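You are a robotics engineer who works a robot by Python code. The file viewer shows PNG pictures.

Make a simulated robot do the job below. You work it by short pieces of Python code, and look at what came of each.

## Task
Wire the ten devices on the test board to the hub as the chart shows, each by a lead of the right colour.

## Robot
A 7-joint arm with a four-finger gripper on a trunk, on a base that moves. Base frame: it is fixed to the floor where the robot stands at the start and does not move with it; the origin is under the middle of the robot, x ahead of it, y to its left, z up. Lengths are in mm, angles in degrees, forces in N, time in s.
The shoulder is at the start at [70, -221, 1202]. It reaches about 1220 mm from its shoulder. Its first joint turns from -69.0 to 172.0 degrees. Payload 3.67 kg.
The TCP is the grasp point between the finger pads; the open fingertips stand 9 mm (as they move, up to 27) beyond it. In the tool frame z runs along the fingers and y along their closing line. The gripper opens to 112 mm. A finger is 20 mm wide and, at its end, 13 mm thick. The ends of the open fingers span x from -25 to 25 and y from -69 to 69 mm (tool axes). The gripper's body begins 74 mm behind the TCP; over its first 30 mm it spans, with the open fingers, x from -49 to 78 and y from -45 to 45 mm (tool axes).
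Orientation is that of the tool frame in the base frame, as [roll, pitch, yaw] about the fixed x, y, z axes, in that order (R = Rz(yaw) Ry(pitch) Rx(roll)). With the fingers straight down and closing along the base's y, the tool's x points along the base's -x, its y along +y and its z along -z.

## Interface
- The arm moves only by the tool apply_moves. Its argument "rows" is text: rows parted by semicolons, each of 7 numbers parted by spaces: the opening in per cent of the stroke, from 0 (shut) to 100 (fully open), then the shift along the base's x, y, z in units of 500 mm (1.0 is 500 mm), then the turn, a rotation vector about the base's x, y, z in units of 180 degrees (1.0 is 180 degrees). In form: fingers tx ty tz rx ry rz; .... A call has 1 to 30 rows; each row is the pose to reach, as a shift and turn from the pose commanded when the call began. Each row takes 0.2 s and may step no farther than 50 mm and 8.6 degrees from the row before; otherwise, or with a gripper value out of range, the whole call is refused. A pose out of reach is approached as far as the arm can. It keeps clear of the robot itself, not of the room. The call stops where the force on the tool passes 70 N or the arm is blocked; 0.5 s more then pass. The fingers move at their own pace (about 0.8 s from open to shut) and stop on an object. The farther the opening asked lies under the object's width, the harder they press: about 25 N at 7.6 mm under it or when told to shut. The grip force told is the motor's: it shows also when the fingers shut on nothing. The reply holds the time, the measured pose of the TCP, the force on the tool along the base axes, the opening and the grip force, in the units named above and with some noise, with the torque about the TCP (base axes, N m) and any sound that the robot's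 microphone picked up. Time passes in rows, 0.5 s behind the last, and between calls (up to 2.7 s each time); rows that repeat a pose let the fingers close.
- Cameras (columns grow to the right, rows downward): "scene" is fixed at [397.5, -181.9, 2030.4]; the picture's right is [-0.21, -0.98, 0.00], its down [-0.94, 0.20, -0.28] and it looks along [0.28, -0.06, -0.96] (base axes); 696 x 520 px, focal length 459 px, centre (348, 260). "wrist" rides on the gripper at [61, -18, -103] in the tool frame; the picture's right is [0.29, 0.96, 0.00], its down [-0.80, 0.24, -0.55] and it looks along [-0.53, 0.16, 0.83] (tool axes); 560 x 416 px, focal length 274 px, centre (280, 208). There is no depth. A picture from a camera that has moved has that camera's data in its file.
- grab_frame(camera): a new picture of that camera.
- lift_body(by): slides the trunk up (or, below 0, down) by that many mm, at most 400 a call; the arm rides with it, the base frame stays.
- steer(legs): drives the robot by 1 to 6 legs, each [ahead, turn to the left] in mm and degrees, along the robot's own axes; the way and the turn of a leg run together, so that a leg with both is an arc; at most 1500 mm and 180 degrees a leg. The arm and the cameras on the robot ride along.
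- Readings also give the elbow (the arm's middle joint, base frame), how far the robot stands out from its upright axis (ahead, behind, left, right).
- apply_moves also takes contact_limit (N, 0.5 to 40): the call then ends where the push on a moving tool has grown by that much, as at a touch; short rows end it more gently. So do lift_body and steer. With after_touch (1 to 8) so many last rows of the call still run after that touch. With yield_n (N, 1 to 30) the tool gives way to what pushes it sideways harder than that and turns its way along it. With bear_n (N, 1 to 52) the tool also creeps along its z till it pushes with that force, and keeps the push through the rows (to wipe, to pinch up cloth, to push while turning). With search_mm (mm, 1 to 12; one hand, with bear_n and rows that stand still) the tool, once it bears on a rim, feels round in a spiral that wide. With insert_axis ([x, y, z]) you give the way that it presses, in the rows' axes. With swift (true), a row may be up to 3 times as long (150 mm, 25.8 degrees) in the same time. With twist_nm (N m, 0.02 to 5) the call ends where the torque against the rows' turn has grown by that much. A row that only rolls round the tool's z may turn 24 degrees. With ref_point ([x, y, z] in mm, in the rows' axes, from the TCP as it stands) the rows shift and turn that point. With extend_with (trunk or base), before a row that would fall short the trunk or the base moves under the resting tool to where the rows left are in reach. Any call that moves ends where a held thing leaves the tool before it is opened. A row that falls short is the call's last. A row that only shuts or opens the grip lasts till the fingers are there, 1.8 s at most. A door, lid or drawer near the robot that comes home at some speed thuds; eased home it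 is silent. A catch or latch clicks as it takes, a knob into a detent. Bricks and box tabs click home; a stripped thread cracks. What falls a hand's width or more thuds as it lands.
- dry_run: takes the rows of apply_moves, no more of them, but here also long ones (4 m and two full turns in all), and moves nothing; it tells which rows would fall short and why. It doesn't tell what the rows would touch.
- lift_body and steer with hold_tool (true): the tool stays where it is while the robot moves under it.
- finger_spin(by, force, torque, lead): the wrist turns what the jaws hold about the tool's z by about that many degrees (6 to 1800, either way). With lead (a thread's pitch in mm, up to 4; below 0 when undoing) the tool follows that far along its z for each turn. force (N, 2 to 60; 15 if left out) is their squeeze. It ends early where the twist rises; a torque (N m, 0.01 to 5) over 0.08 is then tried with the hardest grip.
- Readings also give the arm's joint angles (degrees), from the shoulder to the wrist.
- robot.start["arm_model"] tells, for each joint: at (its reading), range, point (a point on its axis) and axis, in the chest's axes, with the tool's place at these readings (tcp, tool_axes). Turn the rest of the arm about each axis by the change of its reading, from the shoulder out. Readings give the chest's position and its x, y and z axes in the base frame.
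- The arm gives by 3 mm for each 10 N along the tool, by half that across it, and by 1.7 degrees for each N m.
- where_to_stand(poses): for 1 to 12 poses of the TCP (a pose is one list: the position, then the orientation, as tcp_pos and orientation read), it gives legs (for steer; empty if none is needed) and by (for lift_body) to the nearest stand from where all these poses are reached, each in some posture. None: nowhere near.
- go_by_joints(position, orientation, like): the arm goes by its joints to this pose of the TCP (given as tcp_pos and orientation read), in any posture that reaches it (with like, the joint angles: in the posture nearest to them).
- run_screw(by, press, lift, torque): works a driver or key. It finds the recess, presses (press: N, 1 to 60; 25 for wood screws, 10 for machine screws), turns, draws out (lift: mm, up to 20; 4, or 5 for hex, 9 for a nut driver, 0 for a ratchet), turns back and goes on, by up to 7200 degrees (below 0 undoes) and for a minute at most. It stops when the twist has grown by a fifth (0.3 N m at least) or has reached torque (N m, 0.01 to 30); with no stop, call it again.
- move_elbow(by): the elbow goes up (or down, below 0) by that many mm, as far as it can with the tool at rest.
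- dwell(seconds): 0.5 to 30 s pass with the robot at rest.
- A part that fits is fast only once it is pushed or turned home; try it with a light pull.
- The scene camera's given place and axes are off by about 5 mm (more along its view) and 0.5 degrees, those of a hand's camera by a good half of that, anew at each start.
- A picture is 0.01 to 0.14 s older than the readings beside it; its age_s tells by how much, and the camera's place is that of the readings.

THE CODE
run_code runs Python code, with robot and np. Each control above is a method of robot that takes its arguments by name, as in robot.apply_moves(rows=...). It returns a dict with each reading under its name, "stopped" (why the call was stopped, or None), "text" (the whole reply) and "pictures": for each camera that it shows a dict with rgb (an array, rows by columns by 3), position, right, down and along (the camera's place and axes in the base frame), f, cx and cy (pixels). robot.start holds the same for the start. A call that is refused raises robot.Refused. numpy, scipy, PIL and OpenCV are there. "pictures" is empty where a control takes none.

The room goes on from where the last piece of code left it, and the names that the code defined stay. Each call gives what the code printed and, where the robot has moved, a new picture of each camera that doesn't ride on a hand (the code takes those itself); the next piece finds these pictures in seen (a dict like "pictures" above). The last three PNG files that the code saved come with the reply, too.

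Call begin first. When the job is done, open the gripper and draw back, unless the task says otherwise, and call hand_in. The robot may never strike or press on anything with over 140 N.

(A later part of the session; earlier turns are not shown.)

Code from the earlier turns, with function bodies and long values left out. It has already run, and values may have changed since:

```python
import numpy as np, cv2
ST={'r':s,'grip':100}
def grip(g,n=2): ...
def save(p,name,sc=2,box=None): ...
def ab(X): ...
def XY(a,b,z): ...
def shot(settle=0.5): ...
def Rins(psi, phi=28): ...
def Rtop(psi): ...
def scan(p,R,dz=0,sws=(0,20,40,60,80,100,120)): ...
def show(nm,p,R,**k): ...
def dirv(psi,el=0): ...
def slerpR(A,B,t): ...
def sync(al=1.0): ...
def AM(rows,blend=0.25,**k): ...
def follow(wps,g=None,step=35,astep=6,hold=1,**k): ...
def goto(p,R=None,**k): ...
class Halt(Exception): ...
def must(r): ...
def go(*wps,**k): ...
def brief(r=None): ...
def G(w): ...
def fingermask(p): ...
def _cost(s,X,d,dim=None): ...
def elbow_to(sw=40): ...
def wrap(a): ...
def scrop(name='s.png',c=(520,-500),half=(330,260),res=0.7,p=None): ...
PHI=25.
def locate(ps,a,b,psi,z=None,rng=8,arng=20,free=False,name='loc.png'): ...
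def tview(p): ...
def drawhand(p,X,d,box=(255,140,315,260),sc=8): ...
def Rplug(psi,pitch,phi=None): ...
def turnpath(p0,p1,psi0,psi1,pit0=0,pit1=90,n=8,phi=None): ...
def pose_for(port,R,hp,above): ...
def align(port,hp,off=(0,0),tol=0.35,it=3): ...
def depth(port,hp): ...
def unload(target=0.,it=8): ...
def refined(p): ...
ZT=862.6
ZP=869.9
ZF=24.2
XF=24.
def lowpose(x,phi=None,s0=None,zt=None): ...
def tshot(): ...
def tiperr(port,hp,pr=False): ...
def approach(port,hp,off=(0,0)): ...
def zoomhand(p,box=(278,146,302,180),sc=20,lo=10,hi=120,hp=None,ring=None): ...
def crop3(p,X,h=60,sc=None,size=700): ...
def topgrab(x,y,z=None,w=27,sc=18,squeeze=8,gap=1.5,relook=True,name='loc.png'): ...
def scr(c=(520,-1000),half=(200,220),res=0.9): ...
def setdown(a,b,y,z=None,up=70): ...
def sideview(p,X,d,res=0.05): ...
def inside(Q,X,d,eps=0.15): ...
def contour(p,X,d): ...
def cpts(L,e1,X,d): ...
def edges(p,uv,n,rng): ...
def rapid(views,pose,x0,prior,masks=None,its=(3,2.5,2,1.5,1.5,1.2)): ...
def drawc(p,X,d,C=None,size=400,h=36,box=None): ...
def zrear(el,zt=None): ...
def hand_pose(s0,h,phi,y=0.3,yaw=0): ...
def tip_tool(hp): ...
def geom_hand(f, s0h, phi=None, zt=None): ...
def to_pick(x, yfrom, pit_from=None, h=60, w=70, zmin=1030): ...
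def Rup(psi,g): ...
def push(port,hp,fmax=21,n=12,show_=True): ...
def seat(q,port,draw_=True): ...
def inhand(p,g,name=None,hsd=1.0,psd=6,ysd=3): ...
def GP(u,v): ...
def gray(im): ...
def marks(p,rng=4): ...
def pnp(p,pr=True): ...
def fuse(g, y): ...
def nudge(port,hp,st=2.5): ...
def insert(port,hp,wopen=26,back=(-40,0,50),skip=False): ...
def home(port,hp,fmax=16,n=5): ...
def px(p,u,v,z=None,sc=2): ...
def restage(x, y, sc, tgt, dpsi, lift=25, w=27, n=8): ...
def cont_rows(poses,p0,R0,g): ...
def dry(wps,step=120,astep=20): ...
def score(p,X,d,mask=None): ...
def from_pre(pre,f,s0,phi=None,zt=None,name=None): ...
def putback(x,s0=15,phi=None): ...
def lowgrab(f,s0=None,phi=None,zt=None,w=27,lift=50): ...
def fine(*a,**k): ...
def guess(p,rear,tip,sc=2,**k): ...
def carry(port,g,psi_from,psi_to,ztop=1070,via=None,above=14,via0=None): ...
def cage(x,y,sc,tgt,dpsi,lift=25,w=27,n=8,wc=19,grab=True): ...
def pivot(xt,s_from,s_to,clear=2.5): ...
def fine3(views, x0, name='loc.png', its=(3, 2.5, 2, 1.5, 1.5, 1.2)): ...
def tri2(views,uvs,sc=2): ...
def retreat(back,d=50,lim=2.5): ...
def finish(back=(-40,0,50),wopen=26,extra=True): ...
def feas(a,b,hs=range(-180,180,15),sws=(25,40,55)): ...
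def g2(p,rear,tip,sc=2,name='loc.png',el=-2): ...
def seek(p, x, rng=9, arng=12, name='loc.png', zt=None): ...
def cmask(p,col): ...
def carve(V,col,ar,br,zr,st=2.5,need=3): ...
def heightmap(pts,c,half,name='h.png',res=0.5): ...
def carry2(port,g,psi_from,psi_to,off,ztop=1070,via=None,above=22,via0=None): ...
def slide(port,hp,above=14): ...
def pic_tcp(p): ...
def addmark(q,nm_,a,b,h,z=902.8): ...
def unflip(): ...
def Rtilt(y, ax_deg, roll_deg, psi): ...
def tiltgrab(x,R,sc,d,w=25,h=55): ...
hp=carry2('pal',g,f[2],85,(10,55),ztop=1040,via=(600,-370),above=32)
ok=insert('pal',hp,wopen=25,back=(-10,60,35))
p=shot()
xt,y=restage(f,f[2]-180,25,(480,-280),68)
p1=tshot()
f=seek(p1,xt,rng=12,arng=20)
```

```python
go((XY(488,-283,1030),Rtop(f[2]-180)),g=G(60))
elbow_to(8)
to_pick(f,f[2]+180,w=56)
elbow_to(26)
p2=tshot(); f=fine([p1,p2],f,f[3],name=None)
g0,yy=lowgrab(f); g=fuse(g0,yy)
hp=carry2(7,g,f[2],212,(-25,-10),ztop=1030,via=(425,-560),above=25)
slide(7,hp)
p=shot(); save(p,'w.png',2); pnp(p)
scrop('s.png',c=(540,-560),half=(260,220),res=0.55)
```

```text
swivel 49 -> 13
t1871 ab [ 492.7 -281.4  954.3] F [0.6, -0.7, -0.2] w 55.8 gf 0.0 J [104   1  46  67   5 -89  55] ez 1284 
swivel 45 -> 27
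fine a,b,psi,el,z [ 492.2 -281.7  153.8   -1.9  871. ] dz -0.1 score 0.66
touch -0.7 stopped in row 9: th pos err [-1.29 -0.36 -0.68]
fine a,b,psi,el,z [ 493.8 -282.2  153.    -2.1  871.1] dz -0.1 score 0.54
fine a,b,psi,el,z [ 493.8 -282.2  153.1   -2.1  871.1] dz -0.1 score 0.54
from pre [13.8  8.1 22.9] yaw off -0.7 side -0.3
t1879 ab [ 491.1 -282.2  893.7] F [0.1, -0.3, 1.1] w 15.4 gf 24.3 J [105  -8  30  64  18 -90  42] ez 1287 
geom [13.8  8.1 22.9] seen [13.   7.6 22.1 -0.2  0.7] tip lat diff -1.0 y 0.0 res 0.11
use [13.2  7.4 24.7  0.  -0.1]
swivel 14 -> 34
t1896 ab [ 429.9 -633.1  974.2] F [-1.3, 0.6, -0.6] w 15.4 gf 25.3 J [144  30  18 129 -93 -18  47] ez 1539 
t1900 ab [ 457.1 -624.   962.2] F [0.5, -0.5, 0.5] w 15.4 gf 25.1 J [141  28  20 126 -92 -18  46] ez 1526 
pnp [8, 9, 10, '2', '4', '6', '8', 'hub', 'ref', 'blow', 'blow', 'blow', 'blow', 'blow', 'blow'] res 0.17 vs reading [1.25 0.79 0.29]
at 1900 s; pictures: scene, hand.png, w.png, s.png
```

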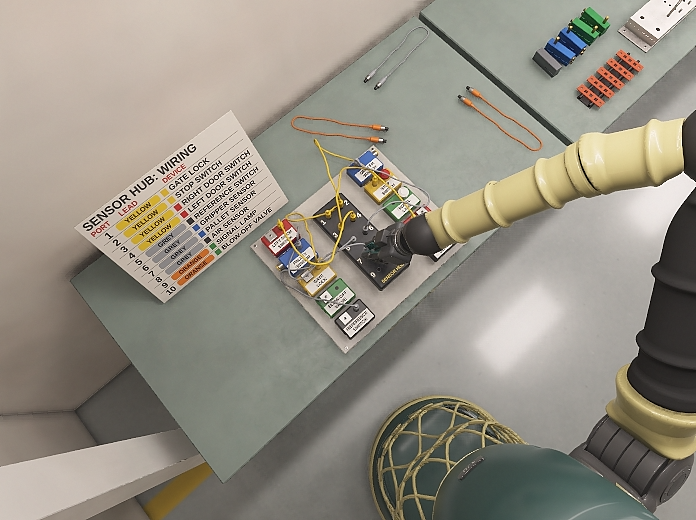

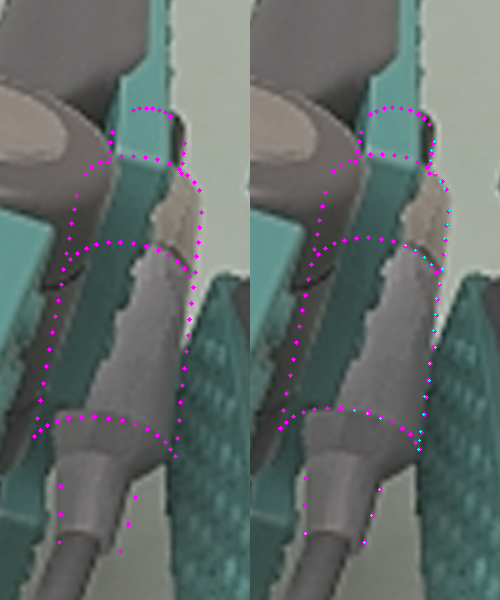

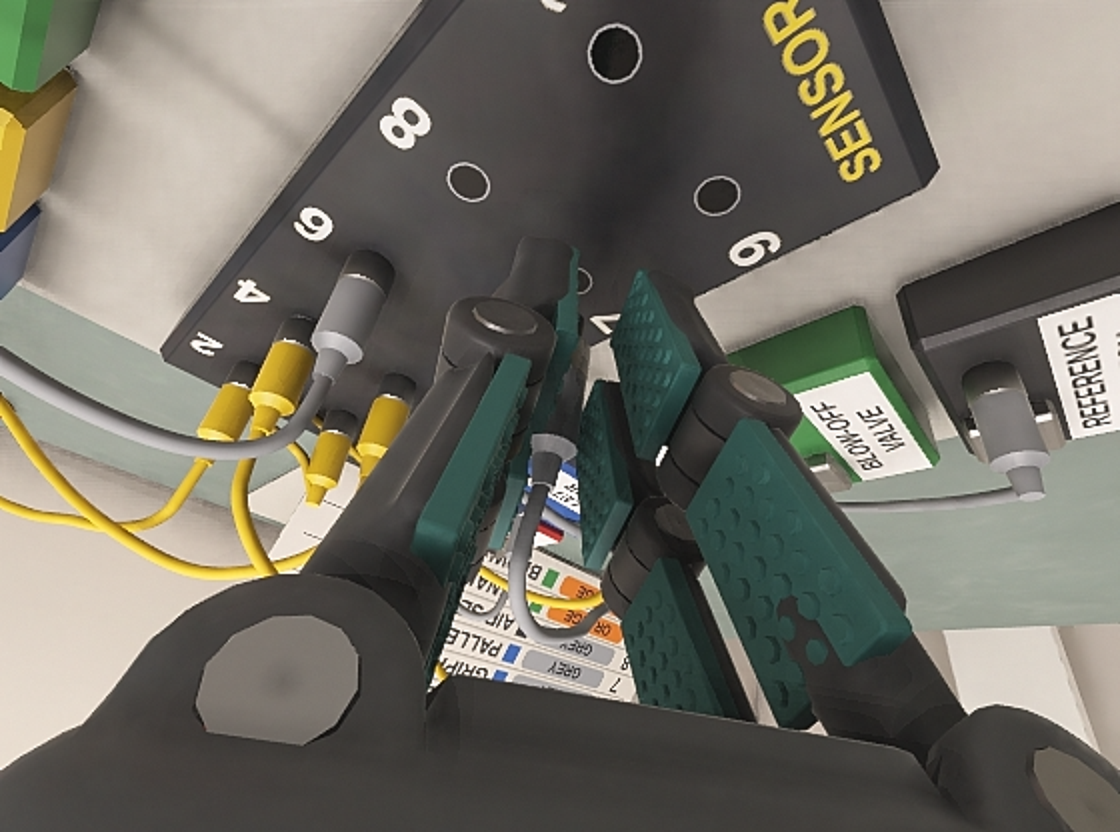

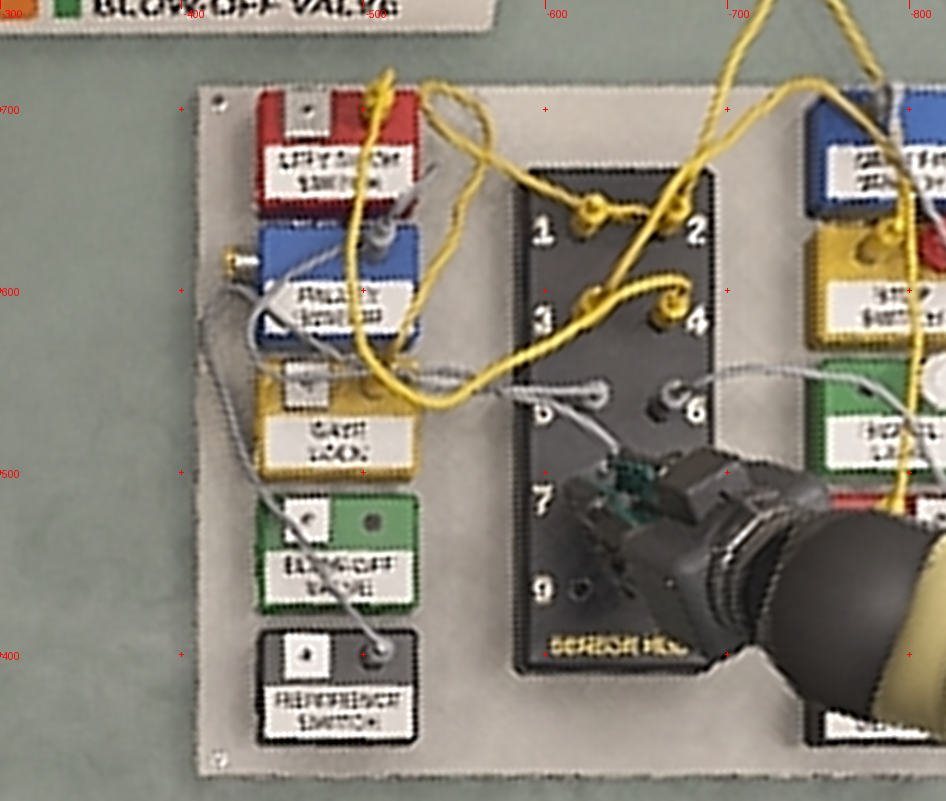

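```python
ok=insert(7,hp,back=(-30,-25,45)); print(ok)
p=shot(); save(p,'w.png',2)
scrop('s.png',c=(540,-560),half=(260,220),res=0.55)
```

```text
pnp [8, 9, 10, '2', '4', '6', '8', 'hub', 'ref', 'blow', 'blow', 'blow', 'blow', 'blow', 'blow'] res 0.18 vs reading [1.21 0.77 0.33]
hover err [ 1.27  1.62 13.9 ] 15
low err [-0.13 -0.41  6.16] 14
touch at [-0.3  -0.03 -1.88] 14 F [1.38 0.6  0.51] stopped
nudge F [ 0.5 -2.6  3.4] tip [-0.3  0.1 -3.1] 13
nudge F [0.3 0.4 4.1] tip [-0.1  0.1 -4.5] 14
  0 F [-0.1 -0.1  7.5] tip [ 0.   0.1 -5.8] 13 
  1 F [-1.1 -1.  12.1] tip [ 0.4  0.3 -7. ] 13 
  >> heard: snap
  2 F [0.4 0.6 8.6] tip [  0.4   0.3 -10.8] 13 
  home F [ 0.4  0.3 12.6] tip [  0.4   0.3 -10.9] 12 
  home F [-0.2 -0.6 14.6] tip [  0.4   0.3 -11. ] 12 
pull -2.2 gave 0.1
t1931 ab [ 409.3 -661.2 1027.4] F [0.2, 0.2, -0.5] w 25.5 gf 0.1 J [152  36  17 131 -80 -23  32] ez 1549 
True
at 1931 s; pictures: scene, w.png, s.png
```

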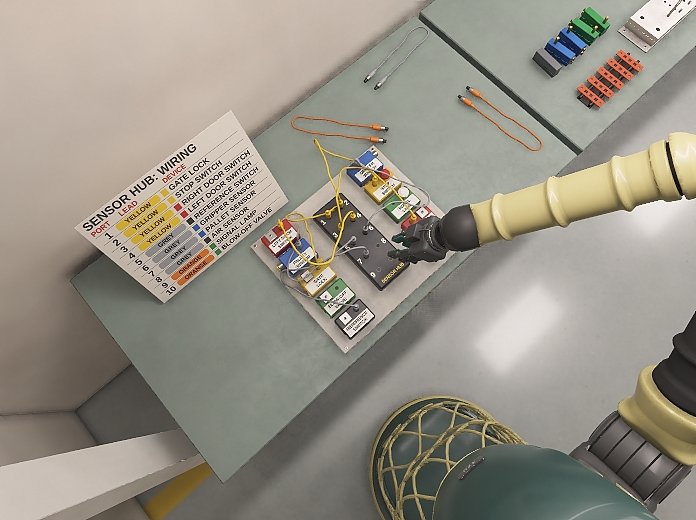

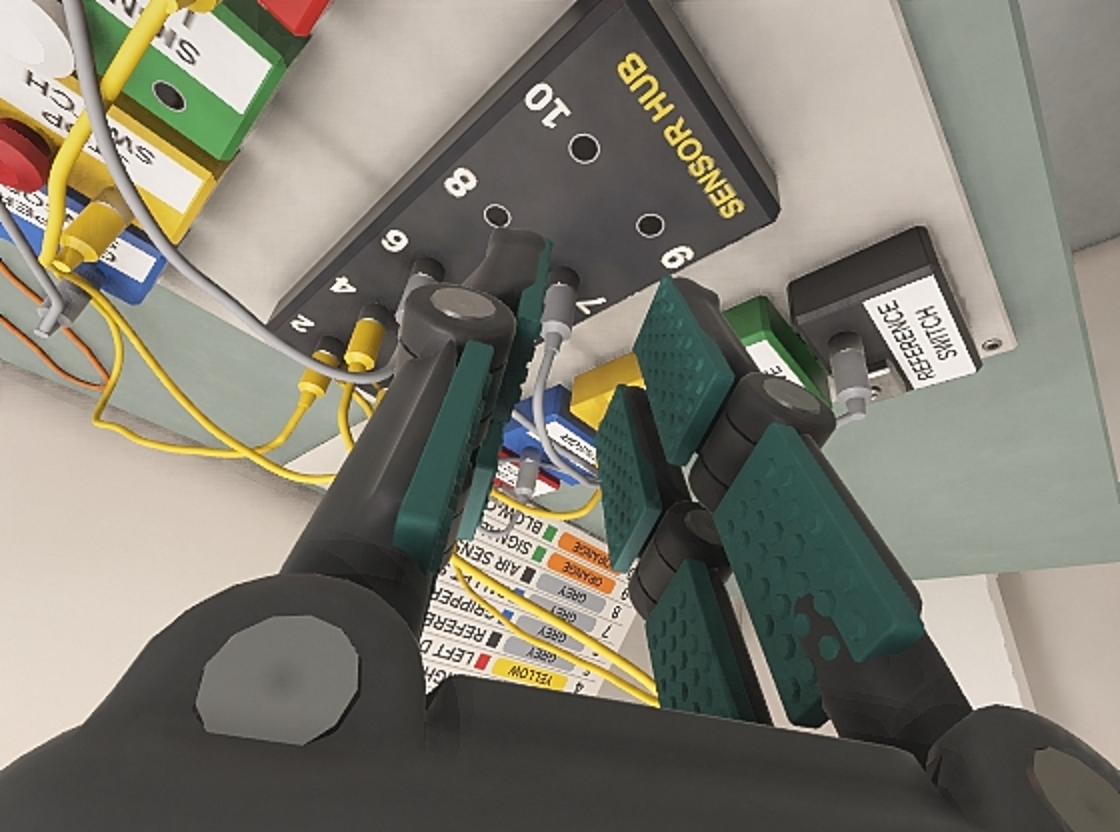

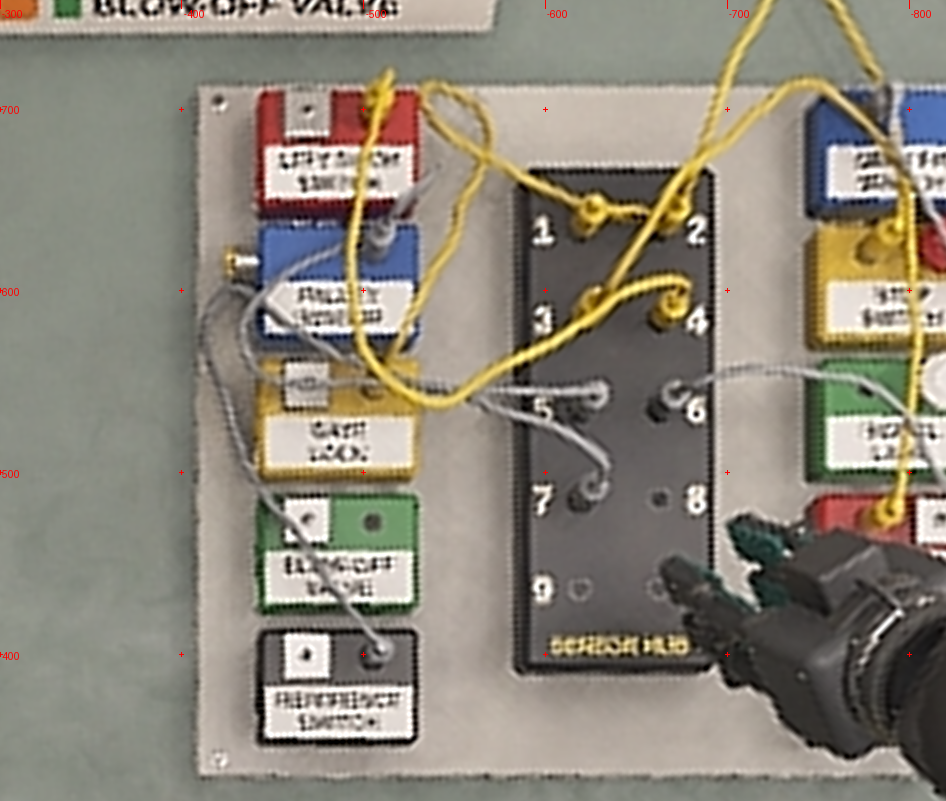

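```python
go((XY(390,-690,1130),ST['cR']),step=20); grip(100)
go((XY(500,-950,1130),Rtop(10)),(XY(625,-1160,1010),Rtop(0)),step=30)
unflip(); elbow_to(35); brief()
p1=tshot(); save(p1,'w.png',2)
f=seek(p1,(618,-1158,2),rng=12,arng=12)
pl,Rl=lowpose(f,25,13); show('low',pl,Rl,sws=(20,40,60))
```

```text
swivel 40 -> 40
t1939 ab [  627.3 -1160.7  1009.6] F [-1.1, 0.0, 0.5] w 112.2 gf 0.0 J [121  43  21  54 -42 -71 -15] ez 1359 
fine a,b,psi,el,z [  618.  -1158.1     7.2    -2.8   871.6] dz -0.0 score 0.76
low
    20 [125  48  -7  82  99 -35  29] margin 45 ez 1356 
    40 [124  61   9  82  86 -22  27] margin 45 ez 1305 
    60 [112  72  37  82  54  -9  45] margin 58 ez 1228
at 1939 s; pictures: scene, w.png, loc.png
```

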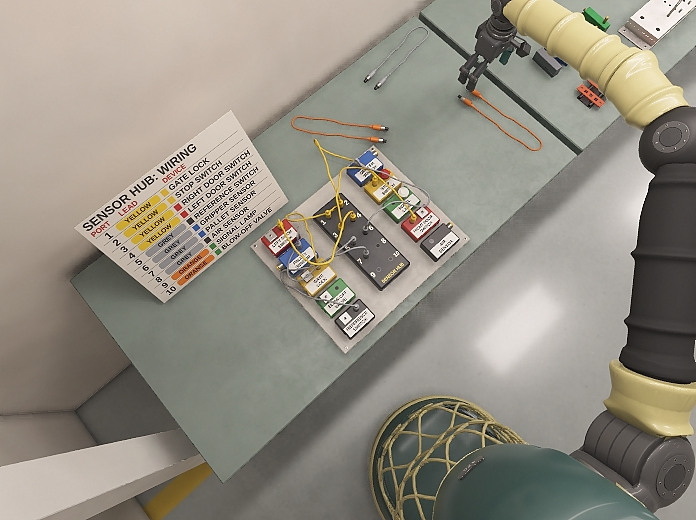

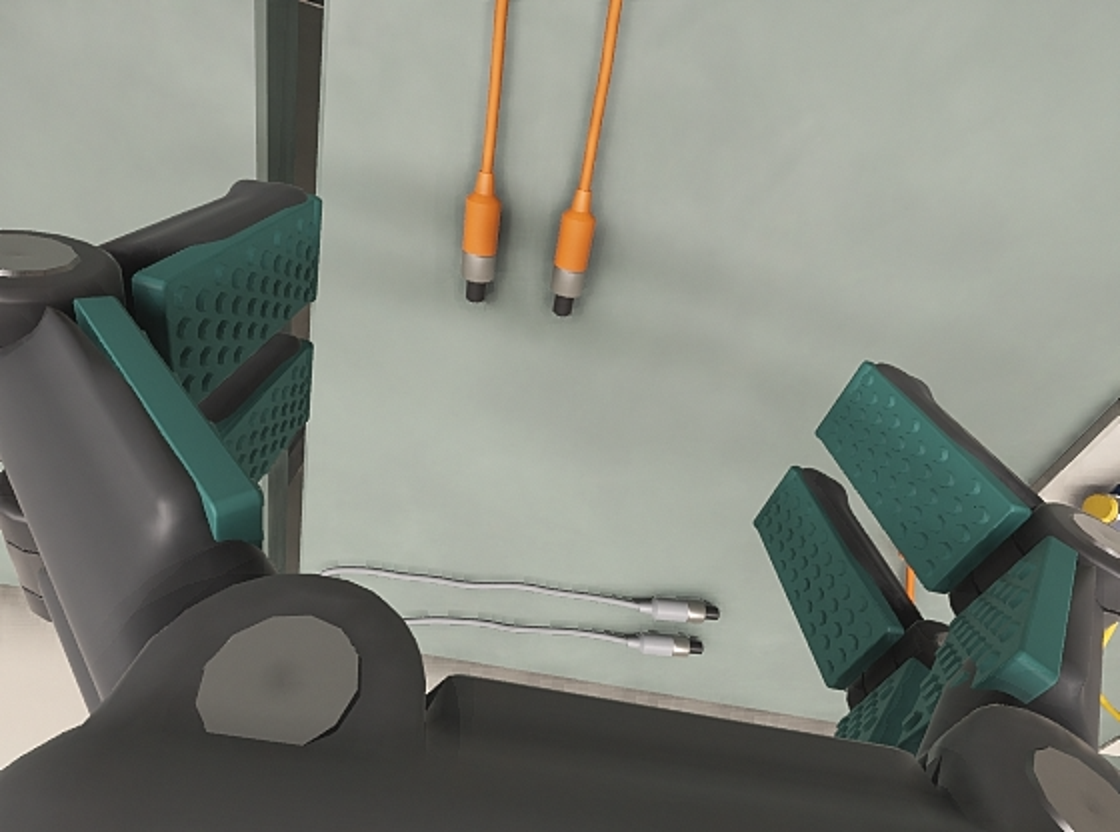

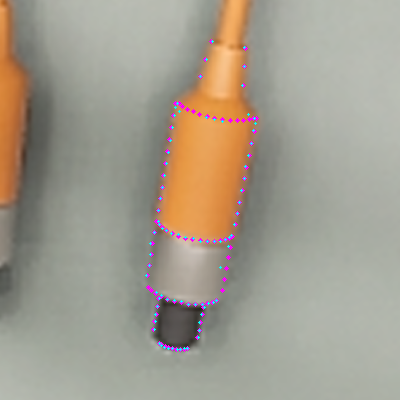

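```python
go((XY(500,-1060,1050),Rtop(-40)),(XY(500,-1060,1050),Rtop(-110)),g=G(56))
elbow_to(20)
to_pick(f,-110,w=50)
unflip(); elbow_to(25)
p2=tshot(); save(p2,'w.png',2); f=fine([p1,p2],f,f[3],name=None)
g0,yy=lowgrab(f,w=25); g=fuse(g0,yy)
```

```text
swivel 21 -> 21
t1951 ab [  617.2 -1160.4   952.6] F [0.2, -0.3, 0.2] w 49.9 gf 0.1 J [123  75  33  87   2  -3  96] ez 1246 
swivel 65 -> 23
fine a,b,psi,el,z [  616.  -1157.5     6.8    -2.2   870.6] dz -0.7 score 0.74
touch 0.5 stopped in row 10: t pos err [ 0.22 -2.55  0.52]
fine a,b,psi,el,z [  615.2 -1154.8     6.2    -1.5   870.7] dz -0.1 score 0.72
from pre [12.6  7.9 23.5] yaw off -0.6 side 2.8
t1962 ab [  616.6 -1160.3   895. ] F [0.6, 0.6, 0.4] w 15.2 gf 25.0 J [126  49  -6  83  98 -34  28] ez 1357 
geom [12.6  7.9 23.5] seen [12.1  7.6 22.3 -0.3  0.4] tip lat diff -1.1 y -0.3 res 0.09
use [12.1  7.3 25.  -0.1 -0.3]
at 1965 s; pictures: scene, w.png, pre.png, hand.png
```

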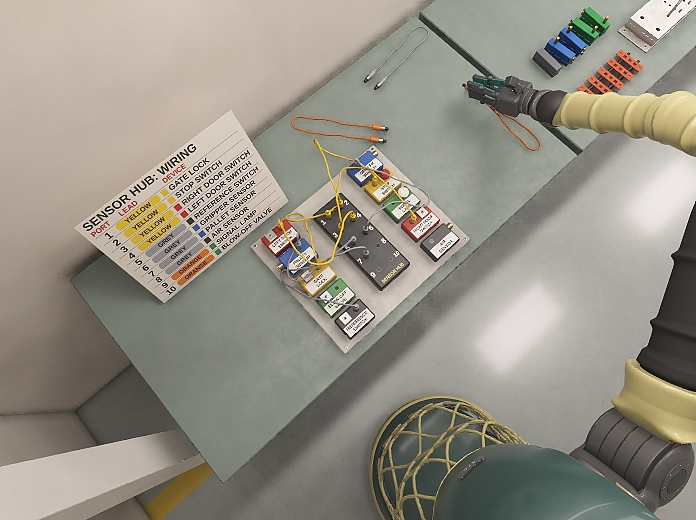

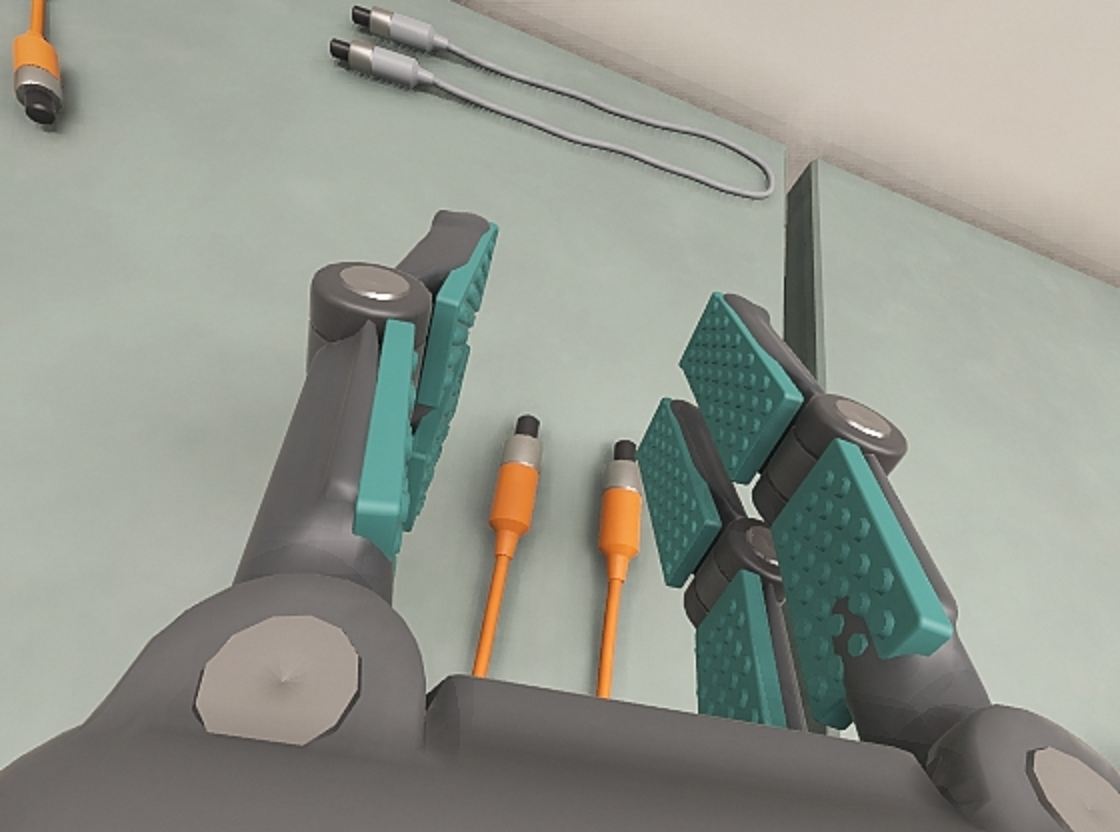

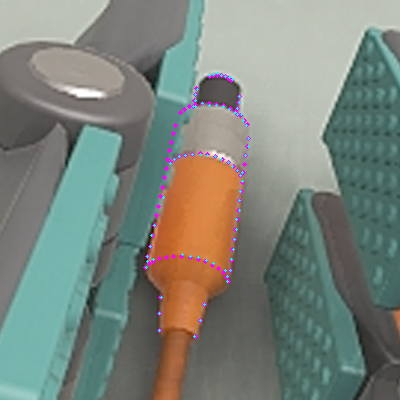

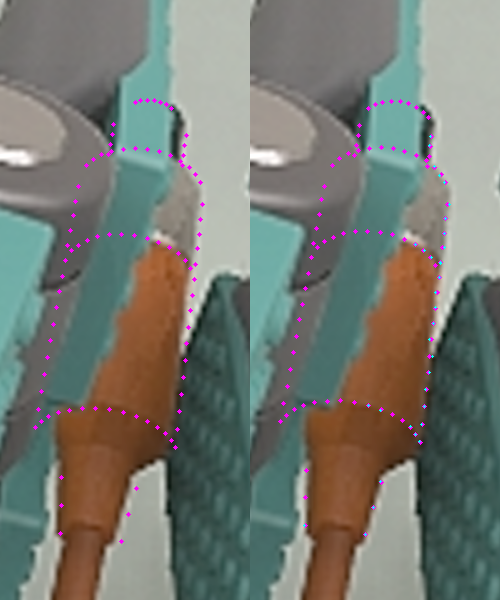

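```python
hp=hand_pose(*g); Ri=Rup(135,g)
p0=XY(580,-1100,1020); p1_=XY(540,-950,1090)
go((p0,ST['cR']),*turnpath(p0,p1_,f[2],135,0,90-(PHI-g[2])),step=15,astep=4); unflip(); elbow_to(35); brief()
ph=pose_for('lamp',Ri,hp,25)+XY(-48,58,0)
must(goto(np.r_[ph[:2],1090],Ri,step=8,contact_limit=4))
must(goto(ph+[0,0,50],Ri,step=7,contact_limit=3)); elbow_to(35); brief()
p=shot(); save(p,'w.png',2); pnp(p)
scrop('s.png',c=(560,-880),half=(330,240),res=0.6)
```

```text
swivel -13 -> -34
t1978 ab [ 539.  -950.1 1087.8] F [-0.4, -0.4, -1.4] w 15.2 gf 24.4 J [138 -14 -38 105  53 -30 -18] ez 1549 
swivel -13 -> 36
t1998 ab [ 472.1 -690.7 1022.4] F [-0.3, -0.1, -0.4] w 15.2 gf 25.1 J [143  26  27 122 -87 -52 117] ez 1548 
pnp [8, '1', '2', '4', '6', '8', 'rdoor', 'rdoor', 'rdoor', 'rdoor', 'lamp', 'lamp'] res 0.12 vs reading [-0.37 -0.85  0.42]
at 1999 s; pictures: scene, w.png, s.png
```

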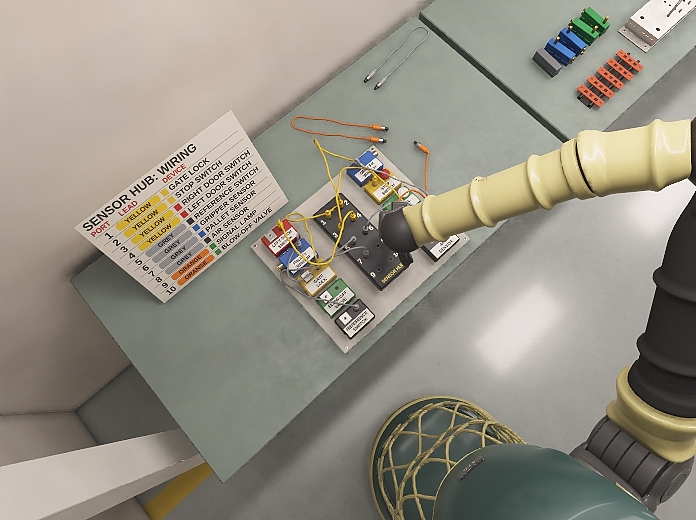

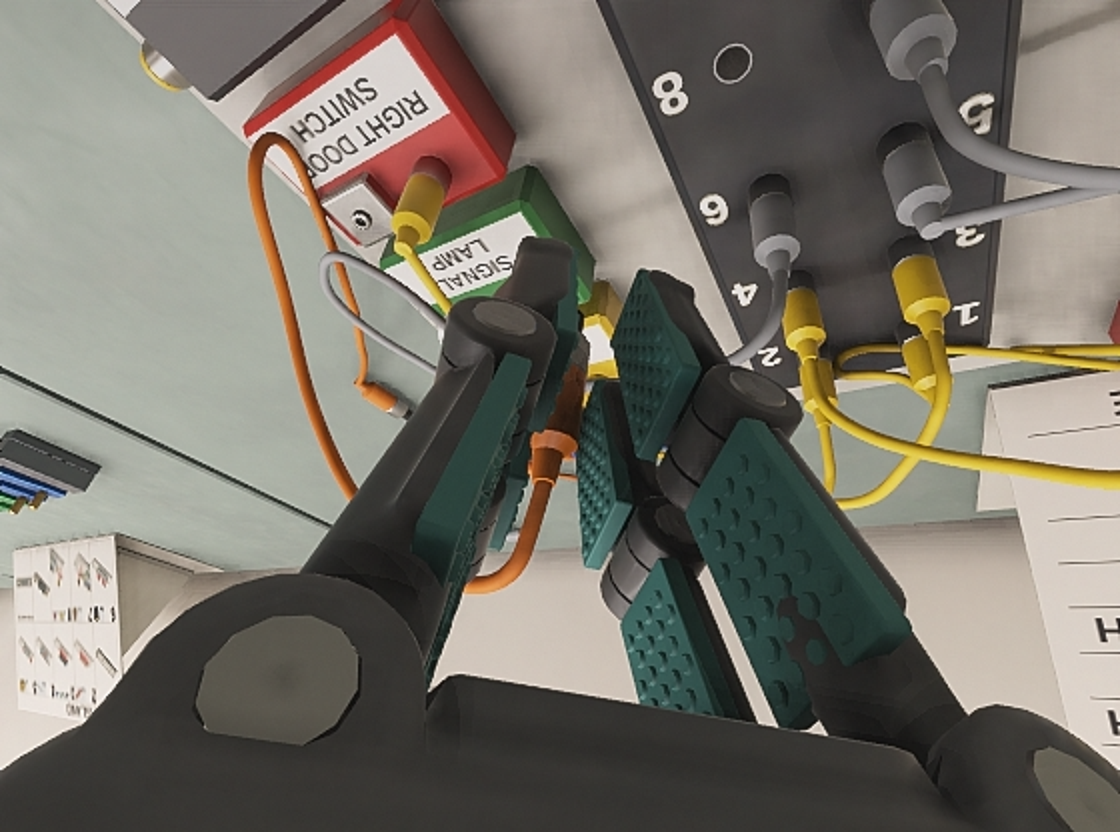

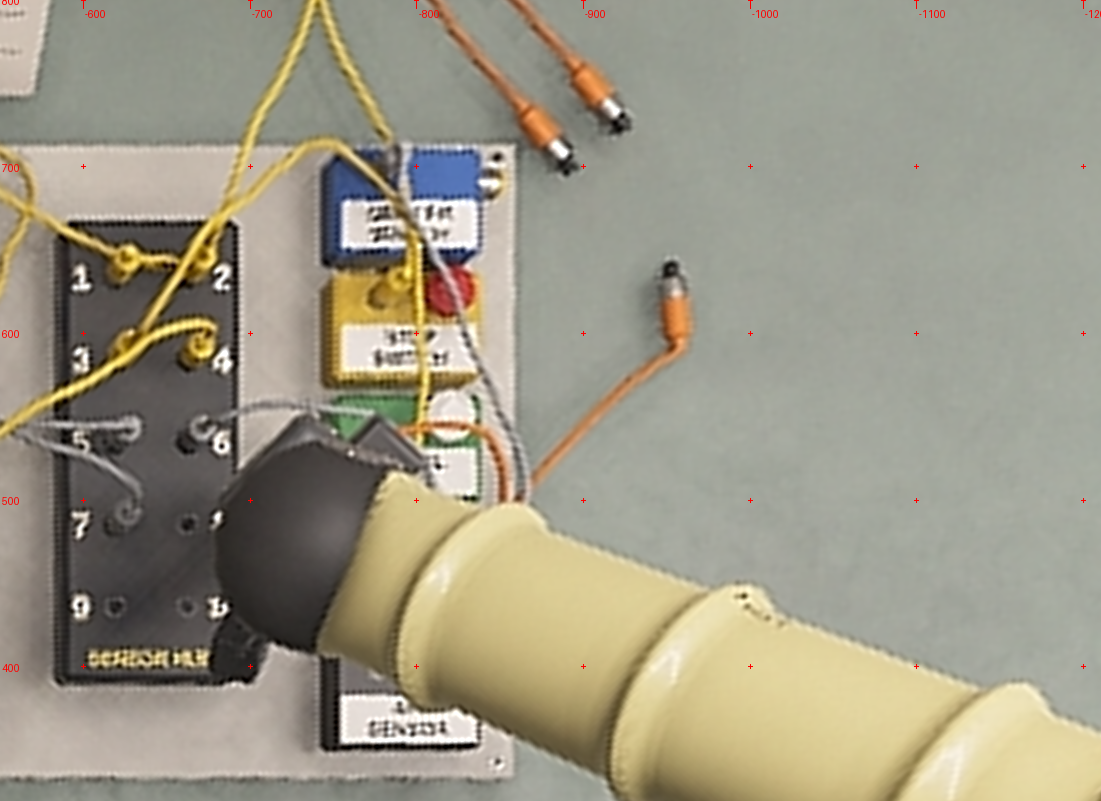

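```python
must(goto(ph,Ri,step=6,contact_limit=3))
pa=shot()
slide('lamp',hp)
p=shot(); save(p,'w.png',2); pnp(p); save(pa,'w0.png',1.5)
```

```text
t2008 ab [ 519.9 -745.9  962.2] F [0.6, 0.2, -0.5] w 15.2 gf 25.0 J [136  27  22 115 -92 -48 114] ez 1505 
pnp ['2', '4', '6', 'lamp', 'lamp'] res 0.24 vs reading [ 1.47 -1.17  2.36]
at 2009 s; pictures: scene, w.png, w0.png
```

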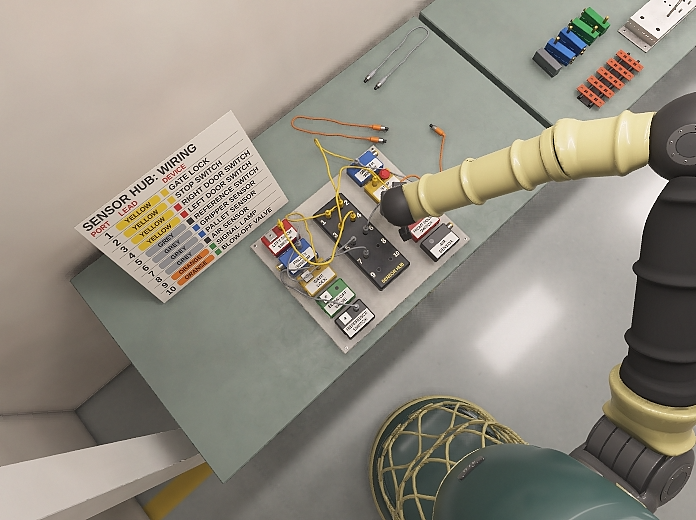

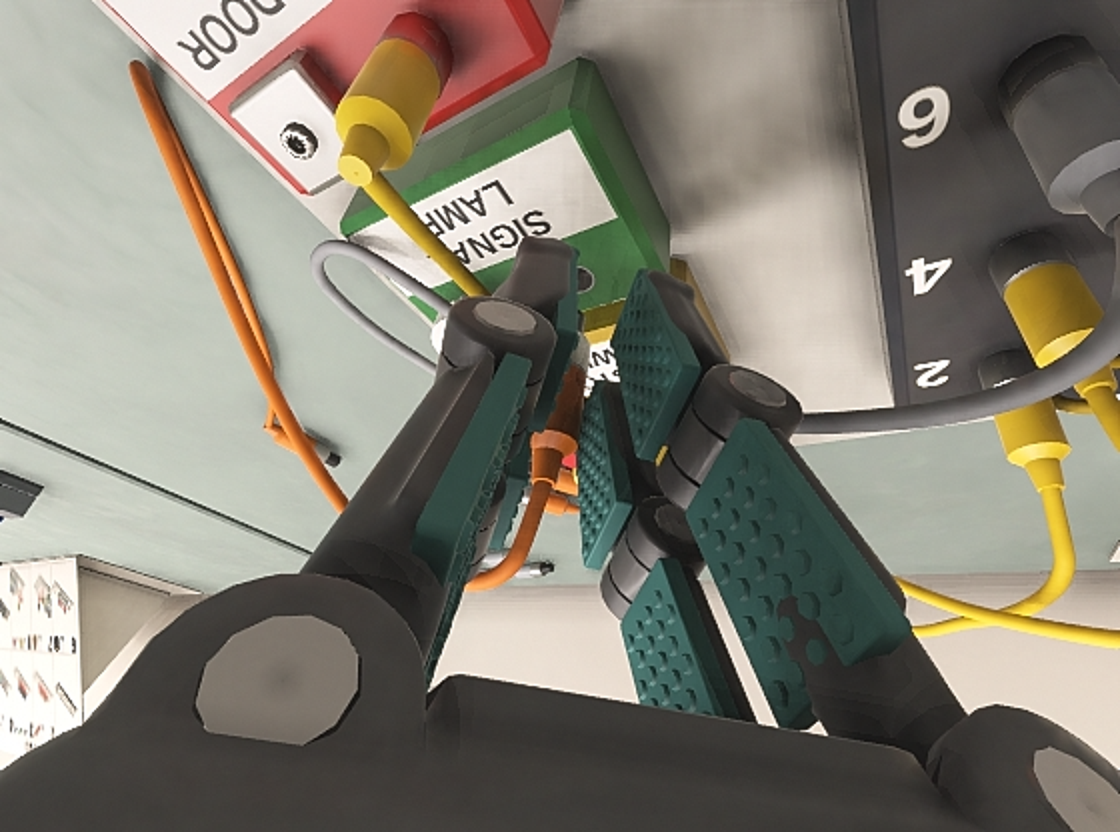

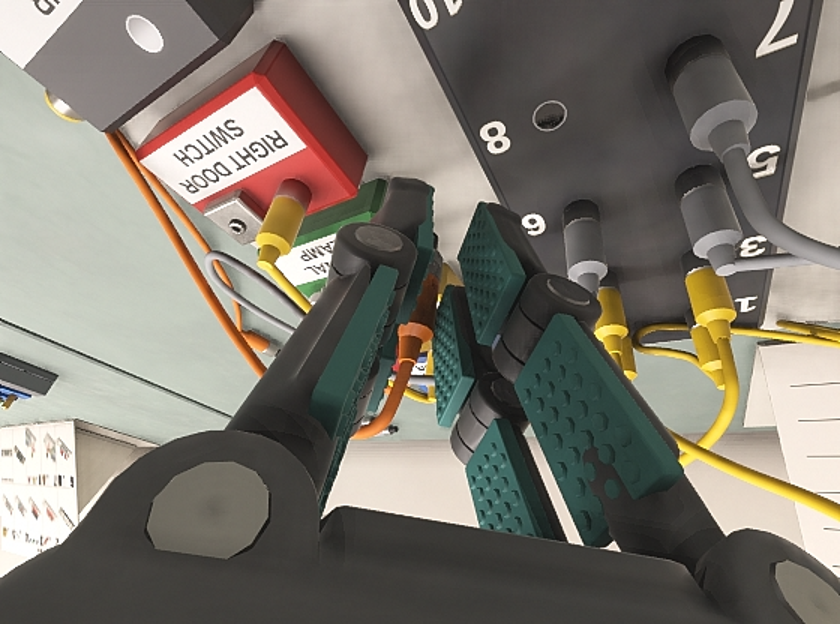

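```python
ok=insert('lamp',hp,wopen=24,back=(-35,35,50)); print(ok)
p=shot(); save(p,'w.png',2)
scrop('s.png',c=(620,-920),half=(360,340),res=0.7)
```

```text
pnp ['2', '4', '6', 'lamp', 'lamp'] res 0.22 vs reading [ 1.39 -1.22  2.41]
hover err [ 0.19 -0.72 14.91] 5
low err [-0.7   0.99  5.21] 6
touch at [ 0.42  0.16 -2.46] 5 F [-0.94  0.71 -0.03] stopped
  0 F [-0.5  1.3  3.1] tip [ 0.4  0.1 -2.5] 5 
  1 F [-1.8 -0.7  5.3] tip [ 0.4  0.1 -4.7] 5 
  2 F [-0.4  0.   7.5] tip [ 0.4  0.1 -5.3] 5 
  3 F [-0.7 -0.5 11.2] tip [ 0.4  0.  -6.5] 5 
  >> heard: snap
  4 F [-0.5 -0.2  8.9] tip [ 0.3 -0.  -9.3] 5 
  home F [-1.9 -1.  10.2] tip [  0.3  -0.  -10.7] 5 
  home F [-1.4 -1.  13.7] tip [  0.2  -0.1 -10.8] 4 
pull -4.9 gave 0.1
t2042 ab [ 471.5 -695.1 1033.4] F [0.4, 0.1, 0.6] w 23.4 gf 0.1 J [144  26  26 122 -86 -53 115] ez 1554 
True
at 2043 s; pictures: scene, w.png, s.png
```

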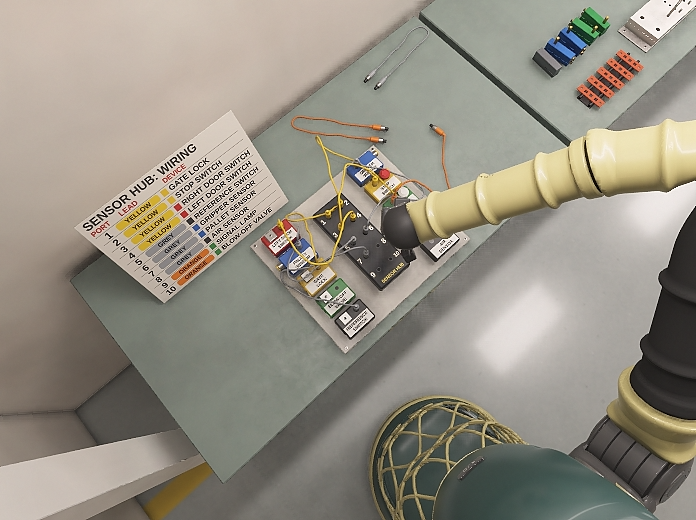

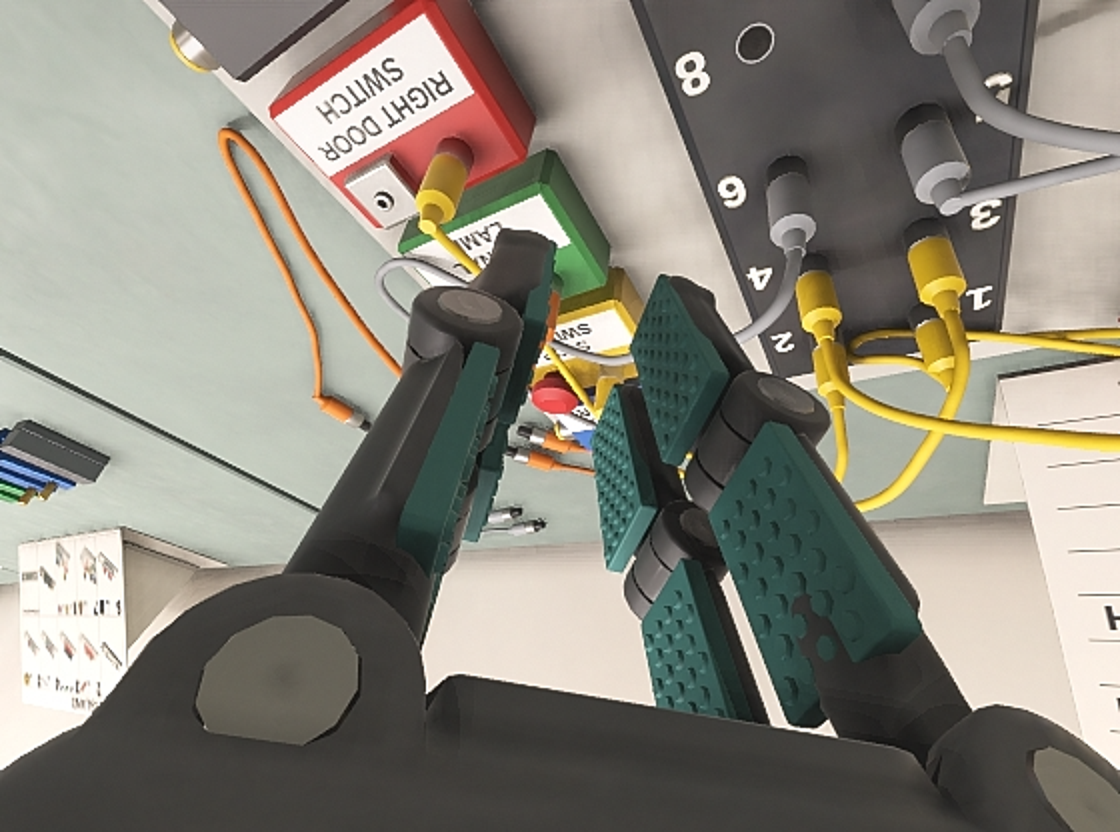

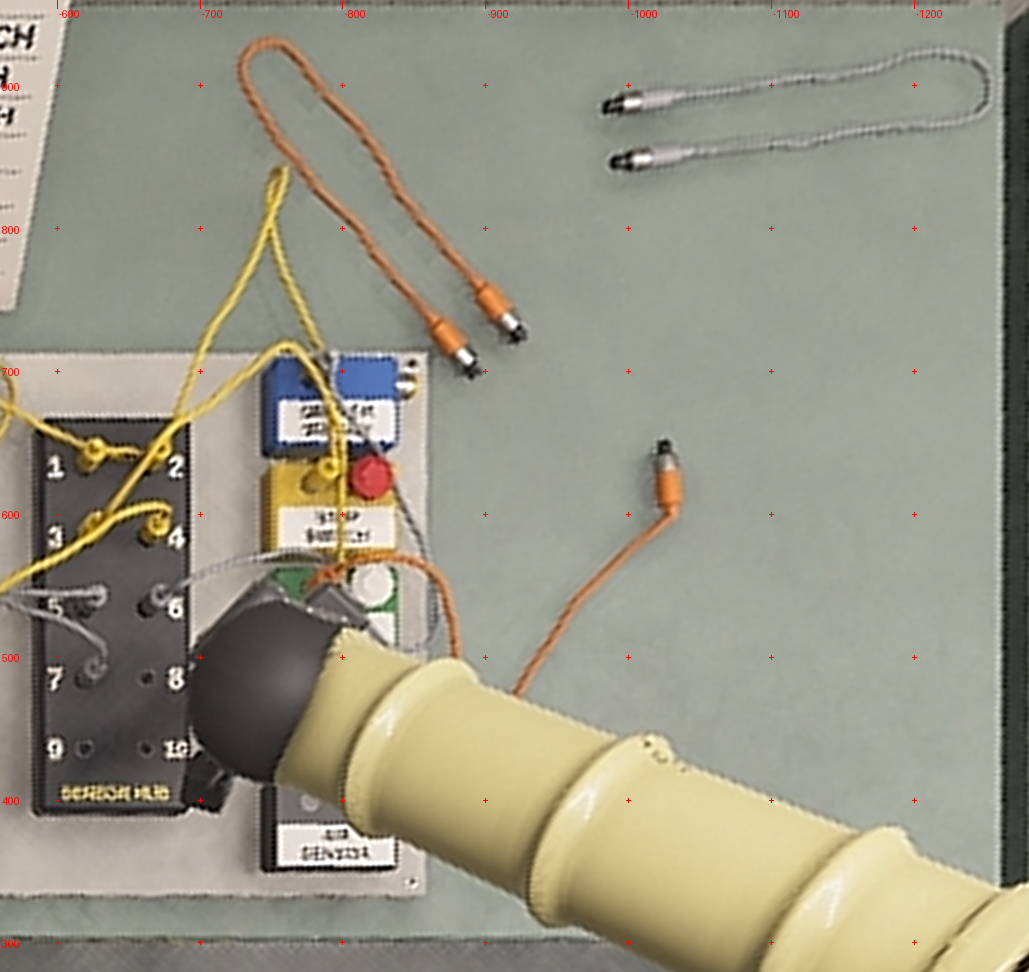

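```python
go((XY(450,-700,1150),ST['cR']),step=20); grip(100)
go((XY(560,-930,1150),Rtop(-20)),(XY(790,-1020,1040),Rins(-10,35)),step=30)
unflip(); elbow_to(30); brief()
p1=tshot(); save(p1,'w.png',2)
f=seek(p1,(852,-1035,97),rng=12,arng=12)
for yy_ in (f[2],f[2]-180):
  for ax,ro in [(25,8),(35,7),(45,6)]:
    R=Rtilt(yy_,ax,ro,f[2]); X=XY(f[0],f[1],ZT)+20*dirv(f[2])-R[:,2]*25
    print(round(yy_),ax,ro,np.round(ab(X-R[:,2]*250)),[(sw,np.round(q).astype(int).tolist(),round(e,3)) for sw,q,e,ez in scan(X,R,sws=(20,))])
```

```text
swivel 53 -> 32
t2052 ab [  789.4 -1019.9  1042.3] F [0.0, -0.3, -0.6] w 112.1 gf 0.0 J [125  33  16  66 -43 -29  11] ez 1411 
fine a,b,psi,el,z [  849.3 -1033.6    97.4    -3.7   872.1] dz -0.1 score 0.50
97 25 8 [ 797. -903. 1109.] [(20, [97, 17, 18, 29, -47, -57, -94], np.float64(0.0))]
97 35 7 [ 799. -861. 1086.] [(20, [97, 15, 18, 32, -61, -57, -84], np.float64(0.0))]
97 45 6 [ 802. -824. 1056.] [(20, [96, 14, 18, 33, -73, -60, -75], np.float64(0.001))]
-83 25 8 [ 797. -903. 1109.] [(20, [97, 17, 18, 29, -47, -57, 86], np.float64(0.001))]
-83 35 7 [ 799. -861. 1086.] [(20, [97, 15, 18, 32, -61, -57, 96], np.float64(0.0))]
-83 45 6 [ 802. -824. 1056.] [(20, [96, 14, 18, 33, -73, -60, 105], np.float64(0.0))]
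at 2053 s; pictures: scene, w.png, loc.png
```

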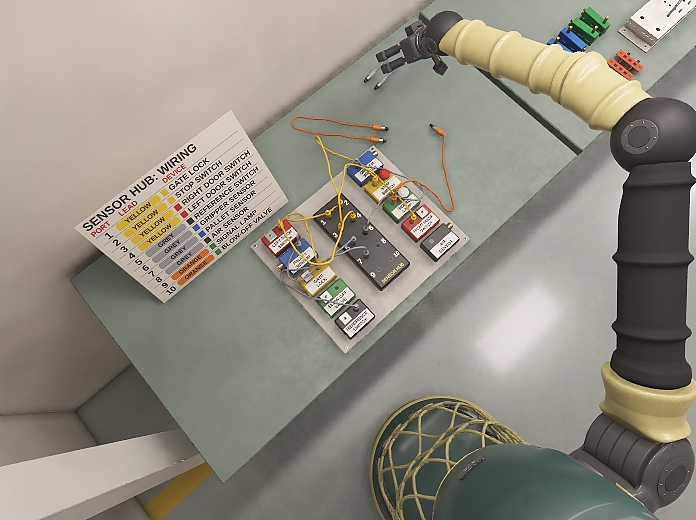

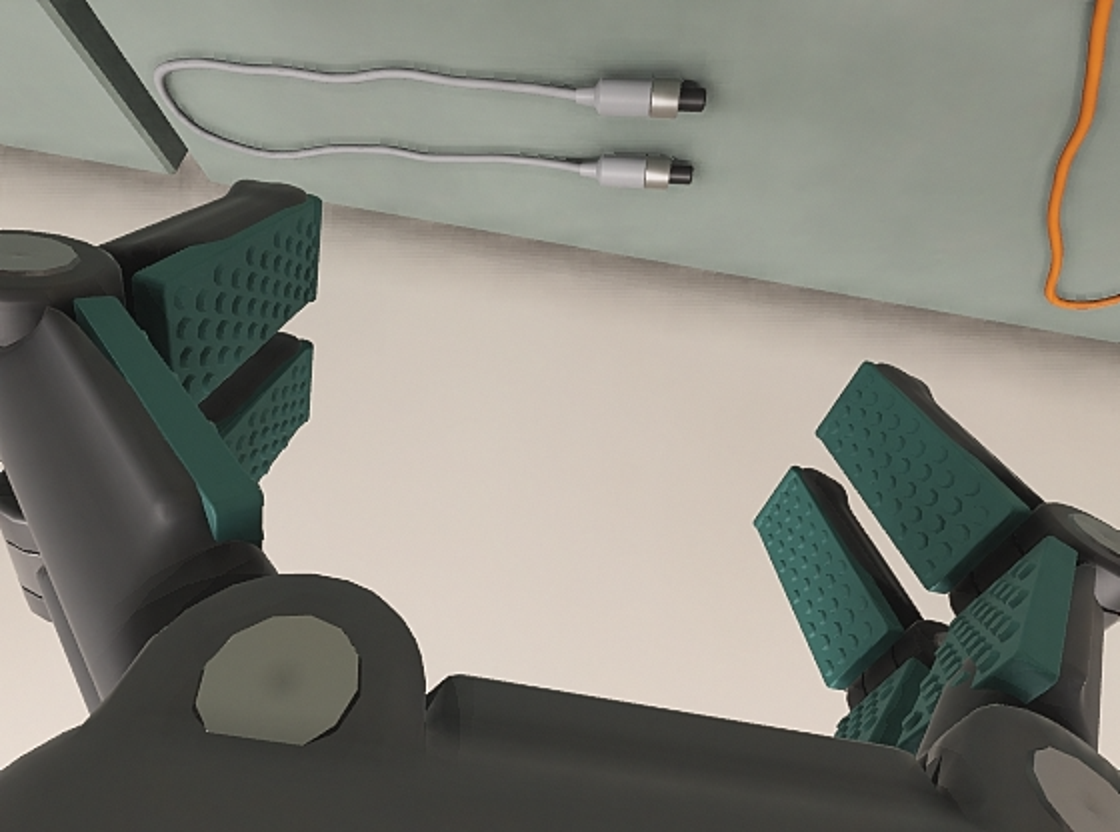

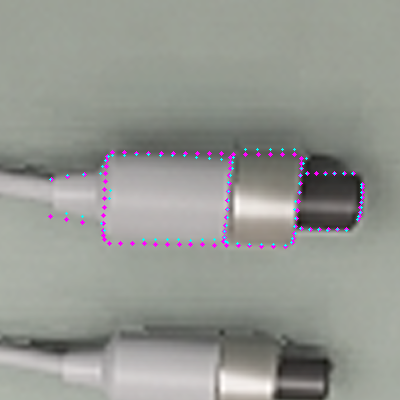

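```python
def cornerpose(x,R,s,dep):
    d=dirv(x[2]); u=np.cross(d,R[:,1]); u*=np.sign(u[2]); u/=np.linalg.norm(u)
    C=XY(x[0],x[1],ZP)+s*d-dep*u
    return C+XF*R[:,0]-ZF*R[:,2],u
R=Rtilt(f[2],25,6,f[2]); pt,u=cornerpose(f,R,24,4.5)
go((XY(780,-1020,1040),Rtilt(45,25,6,f[2]+30)),(pt+u*75+XY(-10,0,0),R),g=G(56),step=20); elbow_to(20); brief()
p2=tshot(); save(p2,'w.png',2); f=fine([p1,p2],f,f[3],name='loc.png')
```

```text
swivel 30 -> 30
t2057 ab [  829.9 -1021.8   971.3] F [-0.1, -0.2, 0.1] w 56.1 gf 0.0 J [103  21  26  32 -56 -64 -95] ez 1268 
fine a,b,psi,el,z [  851.9 -1033.4    98.9    -1.5   870.8] dz -0.1 score 0.55
at 2058 s; pictures: scene, w.png, loc.png
```

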